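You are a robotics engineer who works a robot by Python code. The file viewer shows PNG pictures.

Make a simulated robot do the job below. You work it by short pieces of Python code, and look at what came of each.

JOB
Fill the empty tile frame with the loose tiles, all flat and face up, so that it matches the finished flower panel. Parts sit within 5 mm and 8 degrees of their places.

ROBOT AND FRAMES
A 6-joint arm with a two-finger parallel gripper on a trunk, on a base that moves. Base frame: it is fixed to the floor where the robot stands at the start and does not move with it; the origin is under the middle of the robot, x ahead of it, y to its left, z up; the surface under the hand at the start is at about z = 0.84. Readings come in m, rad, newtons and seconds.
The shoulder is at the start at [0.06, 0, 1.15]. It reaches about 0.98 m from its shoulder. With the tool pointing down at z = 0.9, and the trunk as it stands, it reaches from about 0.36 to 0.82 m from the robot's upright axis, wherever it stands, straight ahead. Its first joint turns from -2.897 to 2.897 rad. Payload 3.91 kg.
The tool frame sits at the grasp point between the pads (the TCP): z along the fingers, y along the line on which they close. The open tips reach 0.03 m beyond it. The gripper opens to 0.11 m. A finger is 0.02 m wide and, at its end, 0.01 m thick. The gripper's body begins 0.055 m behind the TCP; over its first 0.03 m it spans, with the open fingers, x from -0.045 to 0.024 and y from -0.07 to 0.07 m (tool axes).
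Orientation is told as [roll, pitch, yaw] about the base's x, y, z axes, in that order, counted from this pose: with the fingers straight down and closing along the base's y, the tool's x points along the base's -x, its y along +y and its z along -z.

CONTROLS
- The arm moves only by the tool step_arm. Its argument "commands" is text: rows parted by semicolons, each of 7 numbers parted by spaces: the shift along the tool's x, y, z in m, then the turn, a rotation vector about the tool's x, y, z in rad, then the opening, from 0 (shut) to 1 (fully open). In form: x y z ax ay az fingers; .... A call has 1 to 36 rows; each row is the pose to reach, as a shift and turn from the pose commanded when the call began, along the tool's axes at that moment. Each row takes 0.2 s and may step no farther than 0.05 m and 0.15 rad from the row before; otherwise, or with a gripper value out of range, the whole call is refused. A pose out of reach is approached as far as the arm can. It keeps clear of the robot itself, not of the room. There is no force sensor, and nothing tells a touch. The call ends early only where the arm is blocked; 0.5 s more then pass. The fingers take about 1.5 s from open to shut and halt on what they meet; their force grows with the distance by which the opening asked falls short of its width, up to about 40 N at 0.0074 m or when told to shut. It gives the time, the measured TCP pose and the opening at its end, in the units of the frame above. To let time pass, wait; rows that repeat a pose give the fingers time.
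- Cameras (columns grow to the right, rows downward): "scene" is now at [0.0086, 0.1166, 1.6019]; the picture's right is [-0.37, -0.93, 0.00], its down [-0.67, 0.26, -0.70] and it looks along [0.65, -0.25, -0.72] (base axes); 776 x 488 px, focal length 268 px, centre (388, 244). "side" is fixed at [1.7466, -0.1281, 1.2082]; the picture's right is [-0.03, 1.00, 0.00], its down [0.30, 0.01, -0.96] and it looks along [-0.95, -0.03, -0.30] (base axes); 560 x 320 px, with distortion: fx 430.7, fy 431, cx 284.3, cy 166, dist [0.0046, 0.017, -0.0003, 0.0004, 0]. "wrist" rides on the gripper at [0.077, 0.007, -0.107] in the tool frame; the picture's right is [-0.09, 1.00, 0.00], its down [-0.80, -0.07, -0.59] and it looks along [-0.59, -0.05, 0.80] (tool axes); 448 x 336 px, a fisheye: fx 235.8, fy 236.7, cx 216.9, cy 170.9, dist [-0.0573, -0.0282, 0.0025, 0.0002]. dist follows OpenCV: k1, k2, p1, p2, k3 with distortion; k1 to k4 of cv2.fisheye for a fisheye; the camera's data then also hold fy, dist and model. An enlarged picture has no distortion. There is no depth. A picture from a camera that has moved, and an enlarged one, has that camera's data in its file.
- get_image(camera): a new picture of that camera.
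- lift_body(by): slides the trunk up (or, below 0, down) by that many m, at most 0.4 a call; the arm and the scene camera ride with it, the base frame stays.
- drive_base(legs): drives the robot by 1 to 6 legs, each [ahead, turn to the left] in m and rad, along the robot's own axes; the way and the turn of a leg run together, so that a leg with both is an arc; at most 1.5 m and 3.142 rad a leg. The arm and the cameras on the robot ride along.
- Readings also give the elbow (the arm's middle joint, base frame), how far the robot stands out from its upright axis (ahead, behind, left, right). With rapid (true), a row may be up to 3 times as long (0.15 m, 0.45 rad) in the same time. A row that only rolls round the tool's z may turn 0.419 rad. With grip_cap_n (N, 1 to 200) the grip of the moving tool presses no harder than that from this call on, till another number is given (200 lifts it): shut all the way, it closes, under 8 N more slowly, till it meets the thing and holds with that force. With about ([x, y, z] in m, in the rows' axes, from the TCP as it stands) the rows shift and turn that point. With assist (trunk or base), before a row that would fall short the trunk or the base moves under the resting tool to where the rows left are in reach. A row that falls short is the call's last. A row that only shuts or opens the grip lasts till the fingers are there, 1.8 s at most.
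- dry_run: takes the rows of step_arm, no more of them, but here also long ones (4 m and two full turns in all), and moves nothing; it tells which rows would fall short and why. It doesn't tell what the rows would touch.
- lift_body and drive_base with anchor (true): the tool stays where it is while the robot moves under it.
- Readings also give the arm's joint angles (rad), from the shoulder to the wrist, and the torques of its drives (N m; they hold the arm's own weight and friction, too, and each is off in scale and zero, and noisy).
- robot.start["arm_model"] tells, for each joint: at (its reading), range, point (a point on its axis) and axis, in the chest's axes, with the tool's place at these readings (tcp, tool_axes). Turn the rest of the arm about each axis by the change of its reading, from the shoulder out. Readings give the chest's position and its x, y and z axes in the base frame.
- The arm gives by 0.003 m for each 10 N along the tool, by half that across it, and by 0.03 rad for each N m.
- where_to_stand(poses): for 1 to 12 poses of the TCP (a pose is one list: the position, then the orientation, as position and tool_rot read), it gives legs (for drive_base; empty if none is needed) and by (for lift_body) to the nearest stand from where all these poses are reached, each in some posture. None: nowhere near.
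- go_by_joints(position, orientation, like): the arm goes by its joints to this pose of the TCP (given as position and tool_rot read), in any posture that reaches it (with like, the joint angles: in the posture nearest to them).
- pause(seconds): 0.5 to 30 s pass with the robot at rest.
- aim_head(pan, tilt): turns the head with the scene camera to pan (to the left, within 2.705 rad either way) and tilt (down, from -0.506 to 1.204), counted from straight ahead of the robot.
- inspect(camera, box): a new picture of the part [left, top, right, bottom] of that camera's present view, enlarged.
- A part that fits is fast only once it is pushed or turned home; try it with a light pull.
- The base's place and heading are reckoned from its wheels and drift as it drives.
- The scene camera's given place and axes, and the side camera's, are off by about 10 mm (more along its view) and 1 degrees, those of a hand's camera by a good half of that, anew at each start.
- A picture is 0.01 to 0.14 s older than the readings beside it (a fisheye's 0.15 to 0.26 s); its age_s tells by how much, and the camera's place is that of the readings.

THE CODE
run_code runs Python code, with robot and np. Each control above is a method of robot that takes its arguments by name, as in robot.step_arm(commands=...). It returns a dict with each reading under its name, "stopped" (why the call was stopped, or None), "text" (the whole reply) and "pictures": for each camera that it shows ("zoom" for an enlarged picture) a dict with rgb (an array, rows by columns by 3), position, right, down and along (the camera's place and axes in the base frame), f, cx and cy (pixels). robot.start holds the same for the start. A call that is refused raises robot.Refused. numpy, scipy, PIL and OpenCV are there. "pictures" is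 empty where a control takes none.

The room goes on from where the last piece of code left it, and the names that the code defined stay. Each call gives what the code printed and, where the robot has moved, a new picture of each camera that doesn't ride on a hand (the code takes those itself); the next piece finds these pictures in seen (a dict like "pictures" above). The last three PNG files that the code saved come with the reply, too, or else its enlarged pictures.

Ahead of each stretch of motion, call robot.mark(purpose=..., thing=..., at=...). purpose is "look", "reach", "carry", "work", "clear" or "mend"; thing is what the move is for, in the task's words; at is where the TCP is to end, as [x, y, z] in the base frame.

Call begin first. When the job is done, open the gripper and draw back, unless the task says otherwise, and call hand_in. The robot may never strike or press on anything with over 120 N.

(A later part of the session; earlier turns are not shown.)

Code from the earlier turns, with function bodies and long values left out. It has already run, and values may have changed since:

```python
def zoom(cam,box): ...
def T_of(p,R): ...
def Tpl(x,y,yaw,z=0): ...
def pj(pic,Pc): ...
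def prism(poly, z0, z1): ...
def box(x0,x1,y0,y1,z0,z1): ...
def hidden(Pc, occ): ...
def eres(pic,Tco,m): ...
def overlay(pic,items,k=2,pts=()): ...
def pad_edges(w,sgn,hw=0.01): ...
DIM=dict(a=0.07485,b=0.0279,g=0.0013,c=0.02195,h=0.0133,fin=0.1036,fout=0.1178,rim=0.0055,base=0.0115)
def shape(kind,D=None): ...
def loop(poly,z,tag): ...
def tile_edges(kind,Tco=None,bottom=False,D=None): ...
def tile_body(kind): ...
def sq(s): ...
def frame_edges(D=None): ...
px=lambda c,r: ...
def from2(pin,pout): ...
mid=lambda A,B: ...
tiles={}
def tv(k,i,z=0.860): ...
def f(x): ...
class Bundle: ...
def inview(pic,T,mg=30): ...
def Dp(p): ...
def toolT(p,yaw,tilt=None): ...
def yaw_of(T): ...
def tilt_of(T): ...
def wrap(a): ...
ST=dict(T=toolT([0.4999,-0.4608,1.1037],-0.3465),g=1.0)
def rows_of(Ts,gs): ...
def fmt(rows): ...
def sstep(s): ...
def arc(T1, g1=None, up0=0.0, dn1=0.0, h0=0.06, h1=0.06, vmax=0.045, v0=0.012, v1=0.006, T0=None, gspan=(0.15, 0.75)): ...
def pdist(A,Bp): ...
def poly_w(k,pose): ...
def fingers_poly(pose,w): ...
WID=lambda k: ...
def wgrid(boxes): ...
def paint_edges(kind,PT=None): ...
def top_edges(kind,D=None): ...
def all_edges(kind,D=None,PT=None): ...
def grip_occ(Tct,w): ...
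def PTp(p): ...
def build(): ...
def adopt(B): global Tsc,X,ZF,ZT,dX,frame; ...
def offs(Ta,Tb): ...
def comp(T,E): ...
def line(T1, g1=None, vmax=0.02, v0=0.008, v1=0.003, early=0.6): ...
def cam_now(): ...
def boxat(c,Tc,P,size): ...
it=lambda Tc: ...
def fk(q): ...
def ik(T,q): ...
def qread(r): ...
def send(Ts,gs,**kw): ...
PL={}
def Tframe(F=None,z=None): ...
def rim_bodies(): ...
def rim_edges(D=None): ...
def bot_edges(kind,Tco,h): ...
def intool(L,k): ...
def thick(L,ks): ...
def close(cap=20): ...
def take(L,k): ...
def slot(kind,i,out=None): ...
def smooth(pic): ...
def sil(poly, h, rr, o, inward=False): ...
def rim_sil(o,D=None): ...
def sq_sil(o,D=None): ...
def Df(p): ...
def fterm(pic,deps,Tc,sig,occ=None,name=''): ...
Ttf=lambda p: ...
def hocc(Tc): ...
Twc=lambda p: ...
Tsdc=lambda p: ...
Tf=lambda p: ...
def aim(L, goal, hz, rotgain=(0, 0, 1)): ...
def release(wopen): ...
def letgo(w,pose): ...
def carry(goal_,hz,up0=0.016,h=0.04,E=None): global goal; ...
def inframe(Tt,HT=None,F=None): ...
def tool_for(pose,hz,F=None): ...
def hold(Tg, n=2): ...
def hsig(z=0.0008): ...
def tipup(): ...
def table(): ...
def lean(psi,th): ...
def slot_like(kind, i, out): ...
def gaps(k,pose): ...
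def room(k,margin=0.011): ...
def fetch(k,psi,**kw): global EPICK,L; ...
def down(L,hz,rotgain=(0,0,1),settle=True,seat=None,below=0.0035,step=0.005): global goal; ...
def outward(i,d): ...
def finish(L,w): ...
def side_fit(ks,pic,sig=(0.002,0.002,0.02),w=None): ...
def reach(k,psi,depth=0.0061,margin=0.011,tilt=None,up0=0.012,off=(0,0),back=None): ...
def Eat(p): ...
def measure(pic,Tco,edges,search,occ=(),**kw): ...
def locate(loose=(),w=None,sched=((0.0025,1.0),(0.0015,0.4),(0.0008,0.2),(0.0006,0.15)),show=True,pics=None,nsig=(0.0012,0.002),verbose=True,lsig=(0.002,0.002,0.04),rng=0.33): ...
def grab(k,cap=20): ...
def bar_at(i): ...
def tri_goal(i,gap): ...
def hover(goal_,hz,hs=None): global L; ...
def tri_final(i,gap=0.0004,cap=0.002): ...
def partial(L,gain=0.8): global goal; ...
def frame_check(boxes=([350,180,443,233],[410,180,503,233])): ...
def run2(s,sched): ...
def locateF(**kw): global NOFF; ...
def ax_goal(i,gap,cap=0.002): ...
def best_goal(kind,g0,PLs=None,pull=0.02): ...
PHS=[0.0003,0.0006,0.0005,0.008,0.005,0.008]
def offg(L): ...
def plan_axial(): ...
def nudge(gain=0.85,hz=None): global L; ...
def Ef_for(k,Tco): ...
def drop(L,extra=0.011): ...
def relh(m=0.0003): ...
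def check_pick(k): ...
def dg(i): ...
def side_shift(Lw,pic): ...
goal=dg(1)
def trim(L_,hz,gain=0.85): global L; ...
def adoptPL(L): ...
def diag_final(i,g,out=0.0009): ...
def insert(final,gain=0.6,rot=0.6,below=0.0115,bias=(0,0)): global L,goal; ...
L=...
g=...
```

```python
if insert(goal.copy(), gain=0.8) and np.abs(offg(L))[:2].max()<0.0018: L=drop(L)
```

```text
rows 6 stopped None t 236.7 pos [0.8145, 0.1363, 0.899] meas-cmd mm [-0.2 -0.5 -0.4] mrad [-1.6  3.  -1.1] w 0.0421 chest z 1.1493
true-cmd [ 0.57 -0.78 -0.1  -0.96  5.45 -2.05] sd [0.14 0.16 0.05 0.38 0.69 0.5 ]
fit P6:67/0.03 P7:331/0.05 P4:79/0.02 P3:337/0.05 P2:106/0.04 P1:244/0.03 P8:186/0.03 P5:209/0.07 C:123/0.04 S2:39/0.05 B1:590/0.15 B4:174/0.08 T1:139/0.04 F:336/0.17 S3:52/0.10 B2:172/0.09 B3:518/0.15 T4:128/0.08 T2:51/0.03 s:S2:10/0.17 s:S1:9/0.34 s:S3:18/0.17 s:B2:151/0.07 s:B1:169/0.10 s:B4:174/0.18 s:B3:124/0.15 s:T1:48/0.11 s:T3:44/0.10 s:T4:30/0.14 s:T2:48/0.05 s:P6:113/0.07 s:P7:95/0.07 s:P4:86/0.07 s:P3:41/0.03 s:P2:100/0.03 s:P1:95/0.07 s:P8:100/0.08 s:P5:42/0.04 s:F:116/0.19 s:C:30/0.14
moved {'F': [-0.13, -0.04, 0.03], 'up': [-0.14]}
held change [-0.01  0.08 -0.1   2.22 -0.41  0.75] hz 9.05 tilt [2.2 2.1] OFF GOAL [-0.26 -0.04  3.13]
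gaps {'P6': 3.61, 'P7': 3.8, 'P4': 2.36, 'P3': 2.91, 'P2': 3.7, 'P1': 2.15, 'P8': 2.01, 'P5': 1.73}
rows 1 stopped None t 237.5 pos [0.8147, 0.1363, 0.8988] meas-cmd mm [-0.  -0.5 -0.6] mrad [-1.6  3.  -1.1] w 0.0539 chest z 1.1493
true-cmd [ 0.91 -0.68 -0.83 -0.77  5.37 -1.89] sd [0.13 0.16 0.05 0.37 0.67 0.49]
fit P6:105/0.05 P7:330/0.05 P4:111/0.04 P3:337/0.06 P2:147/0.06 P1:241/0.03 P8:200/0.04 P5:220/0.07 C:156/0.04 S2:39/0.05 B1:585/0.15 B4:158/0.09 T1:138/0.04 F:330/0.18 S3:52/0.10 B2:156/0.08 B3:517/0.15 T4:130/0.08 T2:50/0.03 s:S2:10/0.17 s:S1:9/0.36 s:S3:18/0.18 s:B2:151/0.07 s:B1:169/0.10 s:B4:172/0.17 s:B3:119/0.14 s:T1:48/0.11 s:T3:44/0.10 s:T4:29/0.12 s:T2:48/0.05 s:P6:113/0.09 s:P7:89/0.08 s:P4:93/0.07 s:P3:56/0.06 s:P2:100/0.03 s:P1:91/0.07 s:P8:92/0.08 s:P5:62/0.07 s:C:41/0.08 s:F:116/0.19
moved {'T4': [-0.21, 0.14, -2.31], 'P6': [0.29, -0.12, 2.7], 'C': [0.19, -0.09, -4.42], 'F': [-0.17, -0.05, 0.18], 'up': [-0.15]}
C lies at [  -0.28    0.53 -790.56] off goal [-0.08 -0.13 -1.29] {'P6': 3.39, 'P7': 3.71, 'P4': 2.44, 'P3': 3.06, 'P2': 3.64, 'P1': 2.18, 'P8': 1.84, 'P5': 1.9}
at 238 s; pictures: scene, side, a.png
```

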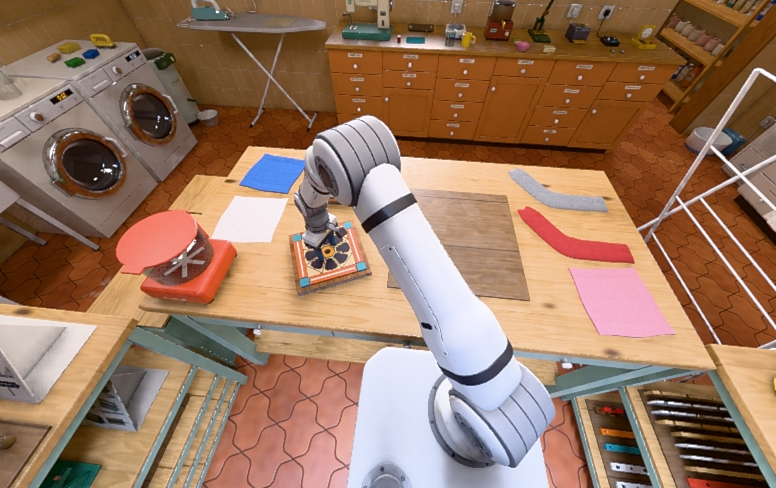

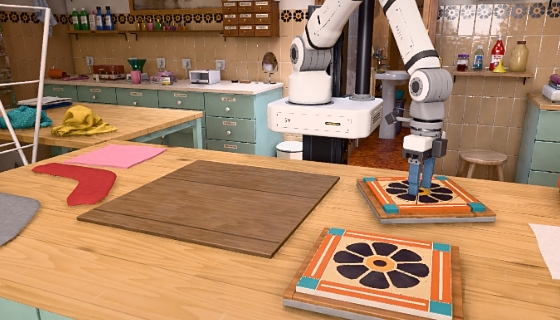

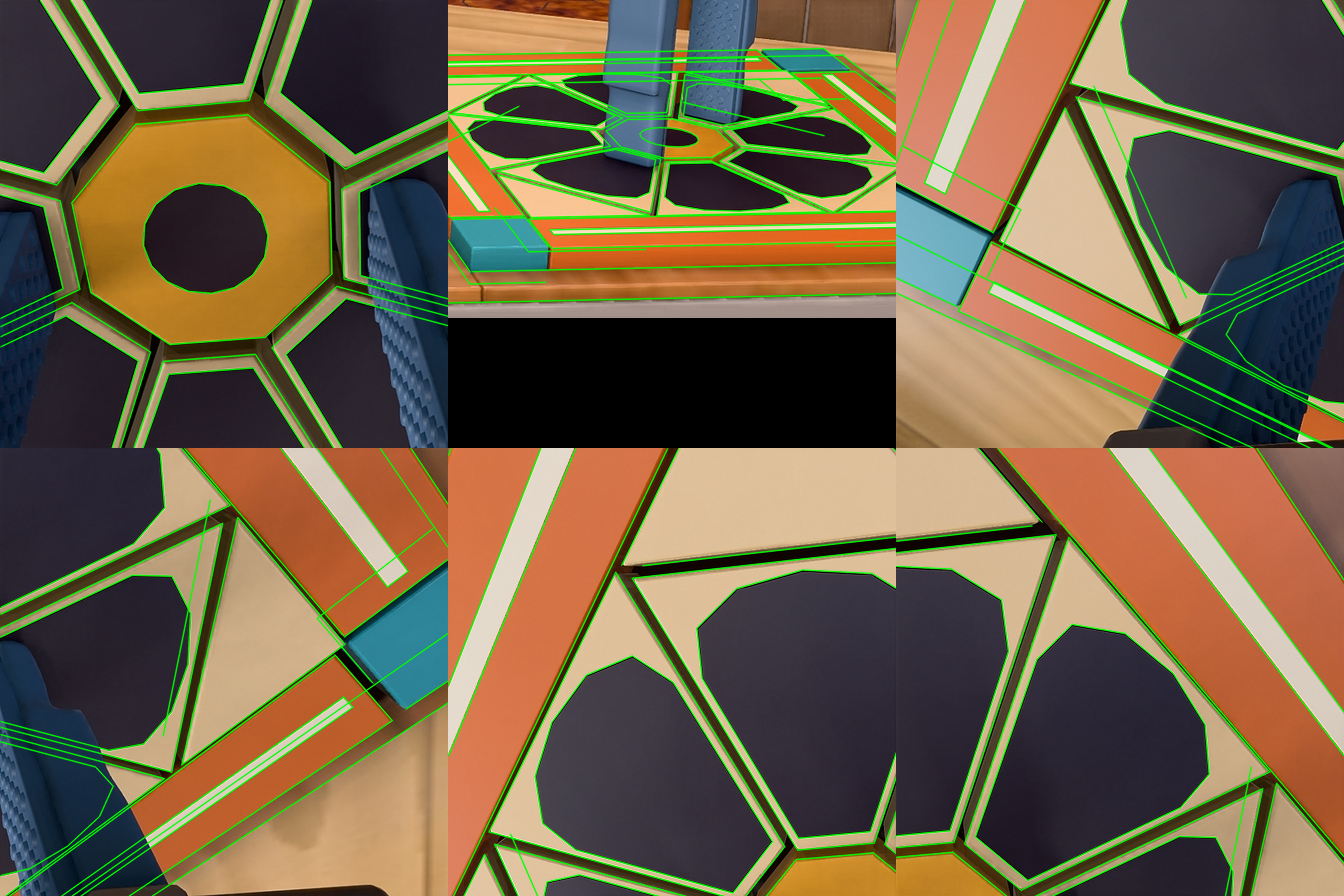

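```python
T0=ST['T'].copy(); g0=ST['g']
hs_=[0.006,0.022,0.052,0.09,0.128,0.156,0.172,0.178]
Ts=[T_of(T0[:3,3]+[0,0,h],T0[:3,:3]) for h in hs_]
gs=[g0,g0+0.02,g0+0.12,g0+0.24,g0+0.36,g0+0.45,1.0,1.0]; gs=[min(1.0,x) for x in gs]
d=robot.dry_run(commands=fmt(rows_of(Ts,gs)))['text']; print(d)
assert 'every row is in reach' in d
robot.mark(purpose='clear',thing='the filled tile frame',at=Ts[-1][:3,3].round(3).tolist())
r=send(Ts,gs)
from PIL import Image
w=robot.get_image(camera='wrist')['pictures']['wrist']
Image.fromarray(np.asarray(w['rgb']).astype(np.uint8)).resize((1344,1008),Image.LANCZOS).save('w.png')
```

```text
every row is in reach
rows 8 stopped None t 239.5 pos [0.8133, 0.1359, 1.0768] meas-cmd mm [-1.4 -0.9 -0.6] mrad [ 2.1  1.1 -2.1] w 0.1096 chest z 1.1493
at 240 s; pictures: scene, side, w.png
```

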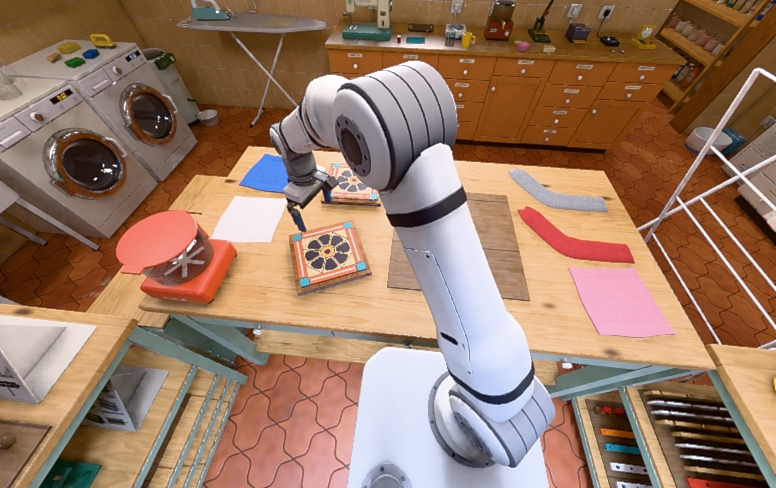

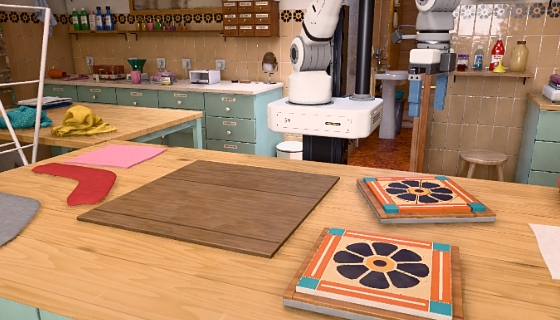

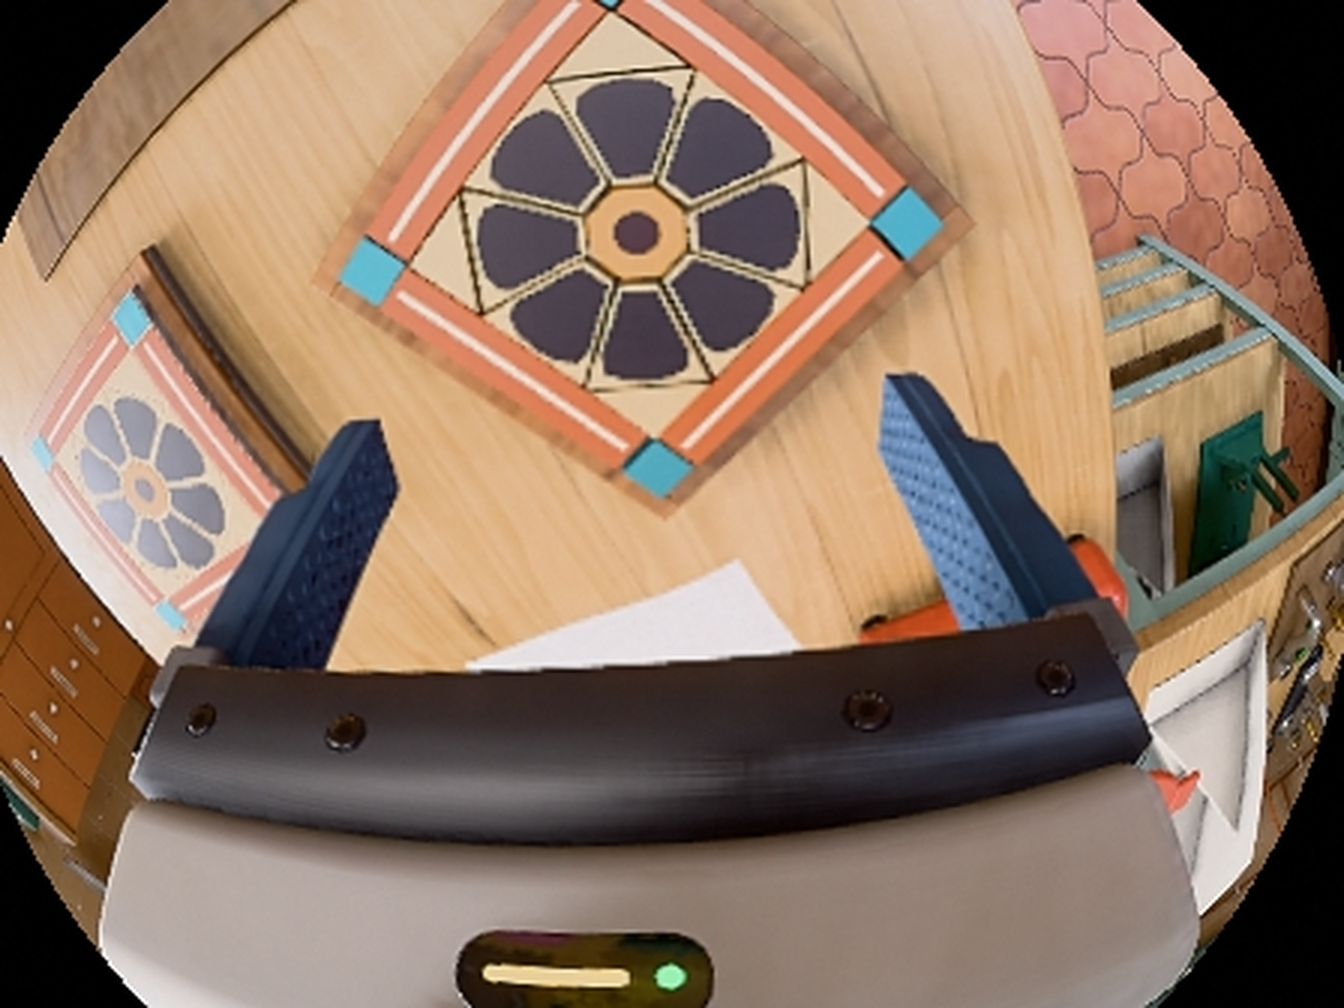

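```python
a=zoom('side',[352,165,502,235]); b=zoom('side',[280,215,470,320]); c=zoom('scene',[282,212,380,300]); d=zoom('wrist',[100,0,330,180])
ims=[Image.fromarray(np.asarray(z['rgb']).astype(np.uint8)) for z in (a,b,c,d)]
print([i.size for i in ims])
def stack(ii,W=1100):
    ii=[i.resize((W,int(i.size[1]*W/i.size[0])),Image.LANCZOS) for i in ii]; o=Image.new('RGB',(W,sum(i.size[1] for i in ii))); y=0
    for i in ii: o.paste(i,(0,y)); y+=i.size[1]
    return o
stack(ims[:2]).save('v1.png'); stack([ims[2]],900).save('v2.png'); stack([ims[3]],1100).save('v3.png')
worst=0
for k,v in PL.items():
    kind=k[0]; best=None
    for i in range(-8,9):
        try: s=slot(kind,i,0)
        except Exception: continue
        dd=np.hypot(*(v[:2]-s[:2]))
        if best is None or dd<best[0]-1e-9: best=(dd,s)
    sym=dict(S=np.pi/2,B=np.pi,C=np.pi/4).get(kind,2*np.pi); da=(v[2]-best[1][2]+sym/2)%sym-sym/2
    print(k,(v[:2]*1000).round(1),'off %.1f mm %.1f deg'%(best[0]*1000,np.degrees(da))); worst=max(worst,best[0])
print(len(PL),'worst',worst*1000, 'left on tray',list(tiles))
_=frame_check()
```

```text
[(560, 318), (560, 318), (776, 488), (448, 448)]
S2 [ 89.5 -90.4] off 1.7 mm 0.1 deg
S1 [-90.2 -90.4] off 2.1 mm 0.1 deg
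S4 [90.3 89.4] off 1.6 mm -0.6 deg
S3 [-90.3  89.5] off 1.6 mm 0.1 deg
B2 [ 0.9 90.2] off 1.6 mm 0.0 deg
B1 [  0.3 -90.4] off 1.6 mm 0.0 deg
B4 [90.7 -2.3] off 3.0 mm 0.1 deg
B3 [-90.1  -0.1] off 1.3 mm 0.0 deg
T1 [ 65.7 -64.9] off 2.1 mm -0.1 deg
T3 [66.5 65.3] off 2.9 mm -0.6 deg
T4 [-65.5  65.4] off 2.2 mm -0.1 deg
T2 [-64.6 -65.3] off 1.6 mm -0.1 deg
P6 [50.4 -0.9] off 2.1 mm 0.2 deg
P7 [ -1.4 -50.4] off 2.4 mm -0.2 deg
P4 [ 1.  50.2] off 2.0 mm -0.1 deg
P3 [-50.6   1.1] off 2.4 mm 0.2 deg
P2 [37.1 35. ] off 3.0 mm -0.2 deg
P1 [-35.6 -34. ] off 1.4 mm -0.0 deg
P8 [ 33.7 -34.8] off 0.7 mm -0.2 deg
P5 [-34.1  36.2] off 2.0 mm 0.4 deg
C [-0.3  0.5] off 0.6 mm -0.3 deg
21 worst 2.9849918291682744 left on tray []
F 125 med 0.05 {0: -0.2, 4: 0.09, 7: -0.02}
F 125 med 0.06 {0: -0.34, 4: 0.09, 5: -0.04}
frame shift [-0.05 -0.07 -0.11] [0.1919 0.1206 1.5723]
at 240 s; pictures: v1.png, v2.png, v3.png
```

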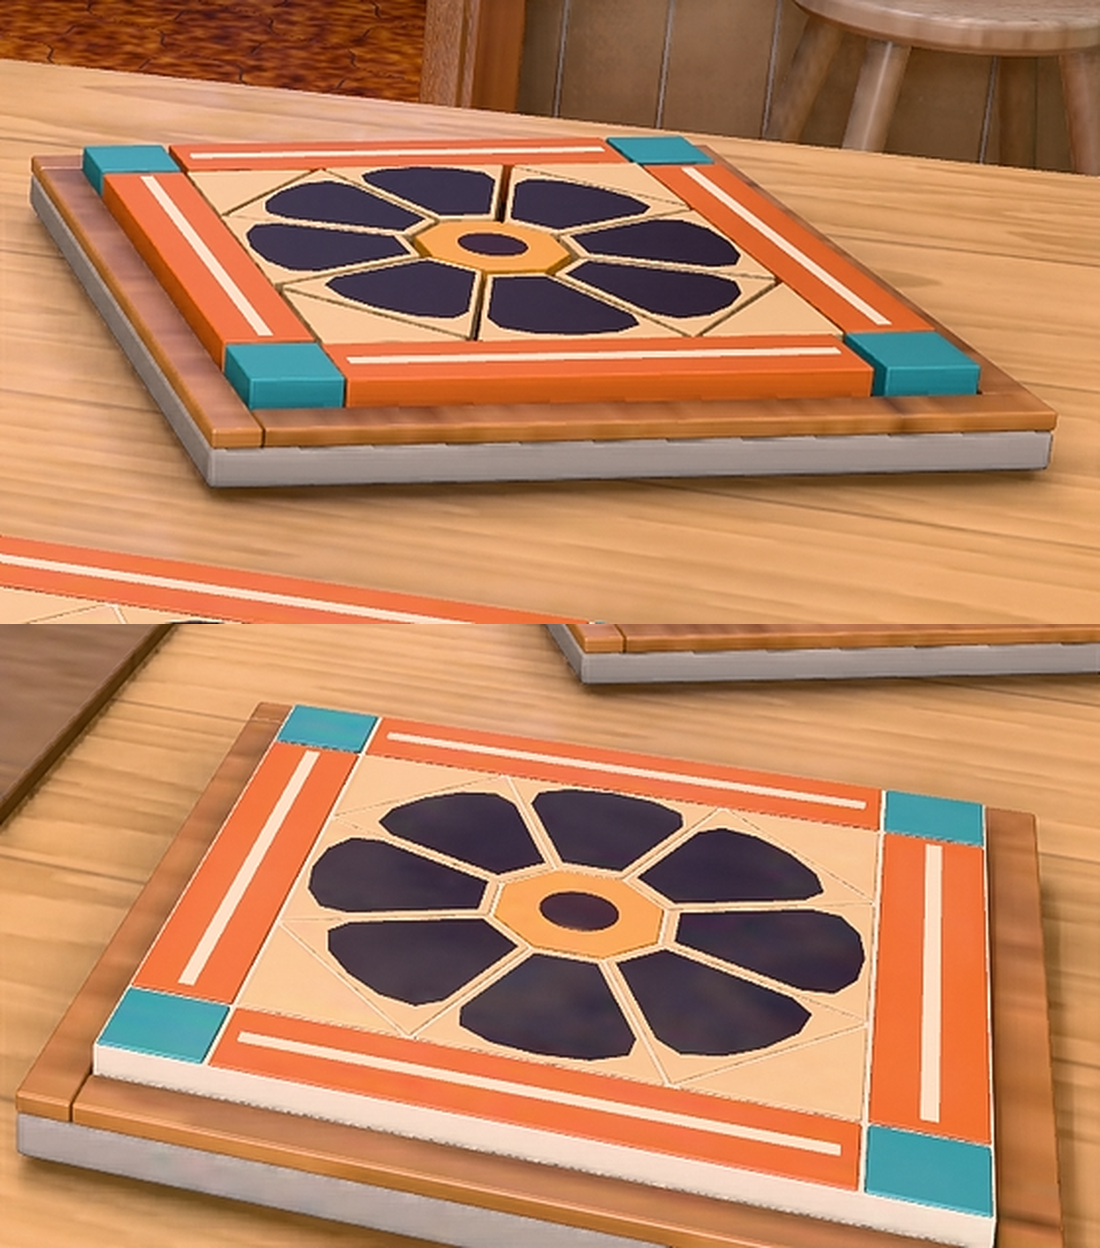

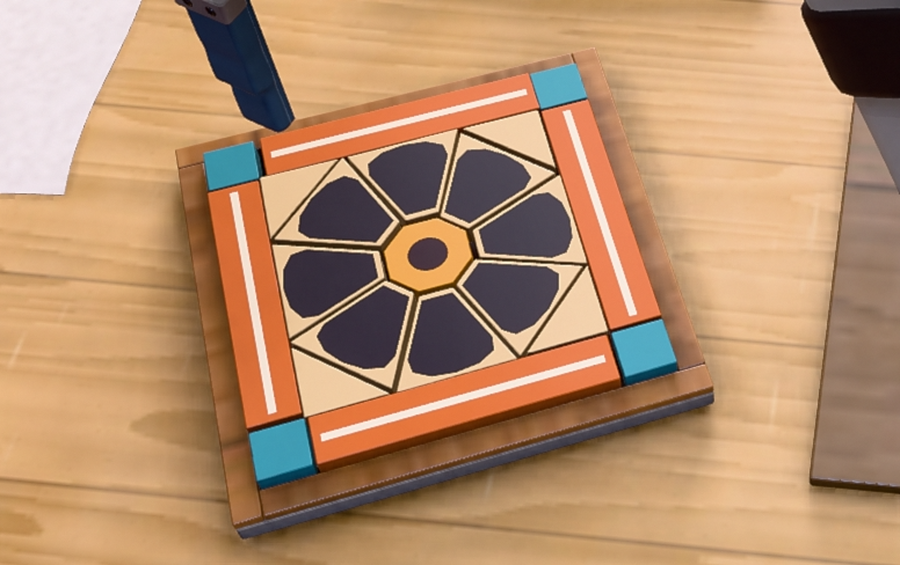

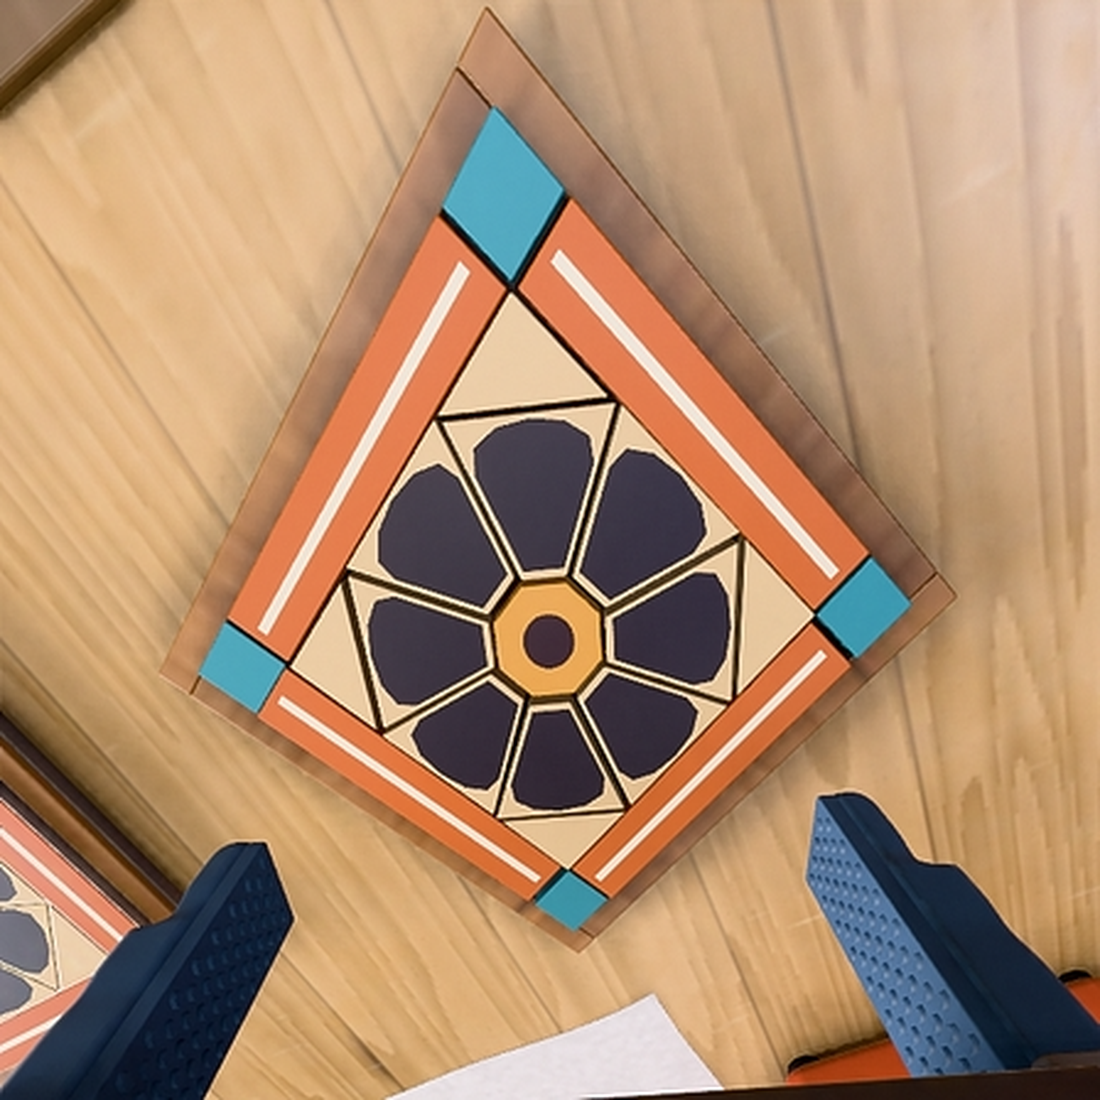

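Request:
hand_in()

```text
Handed in.
```

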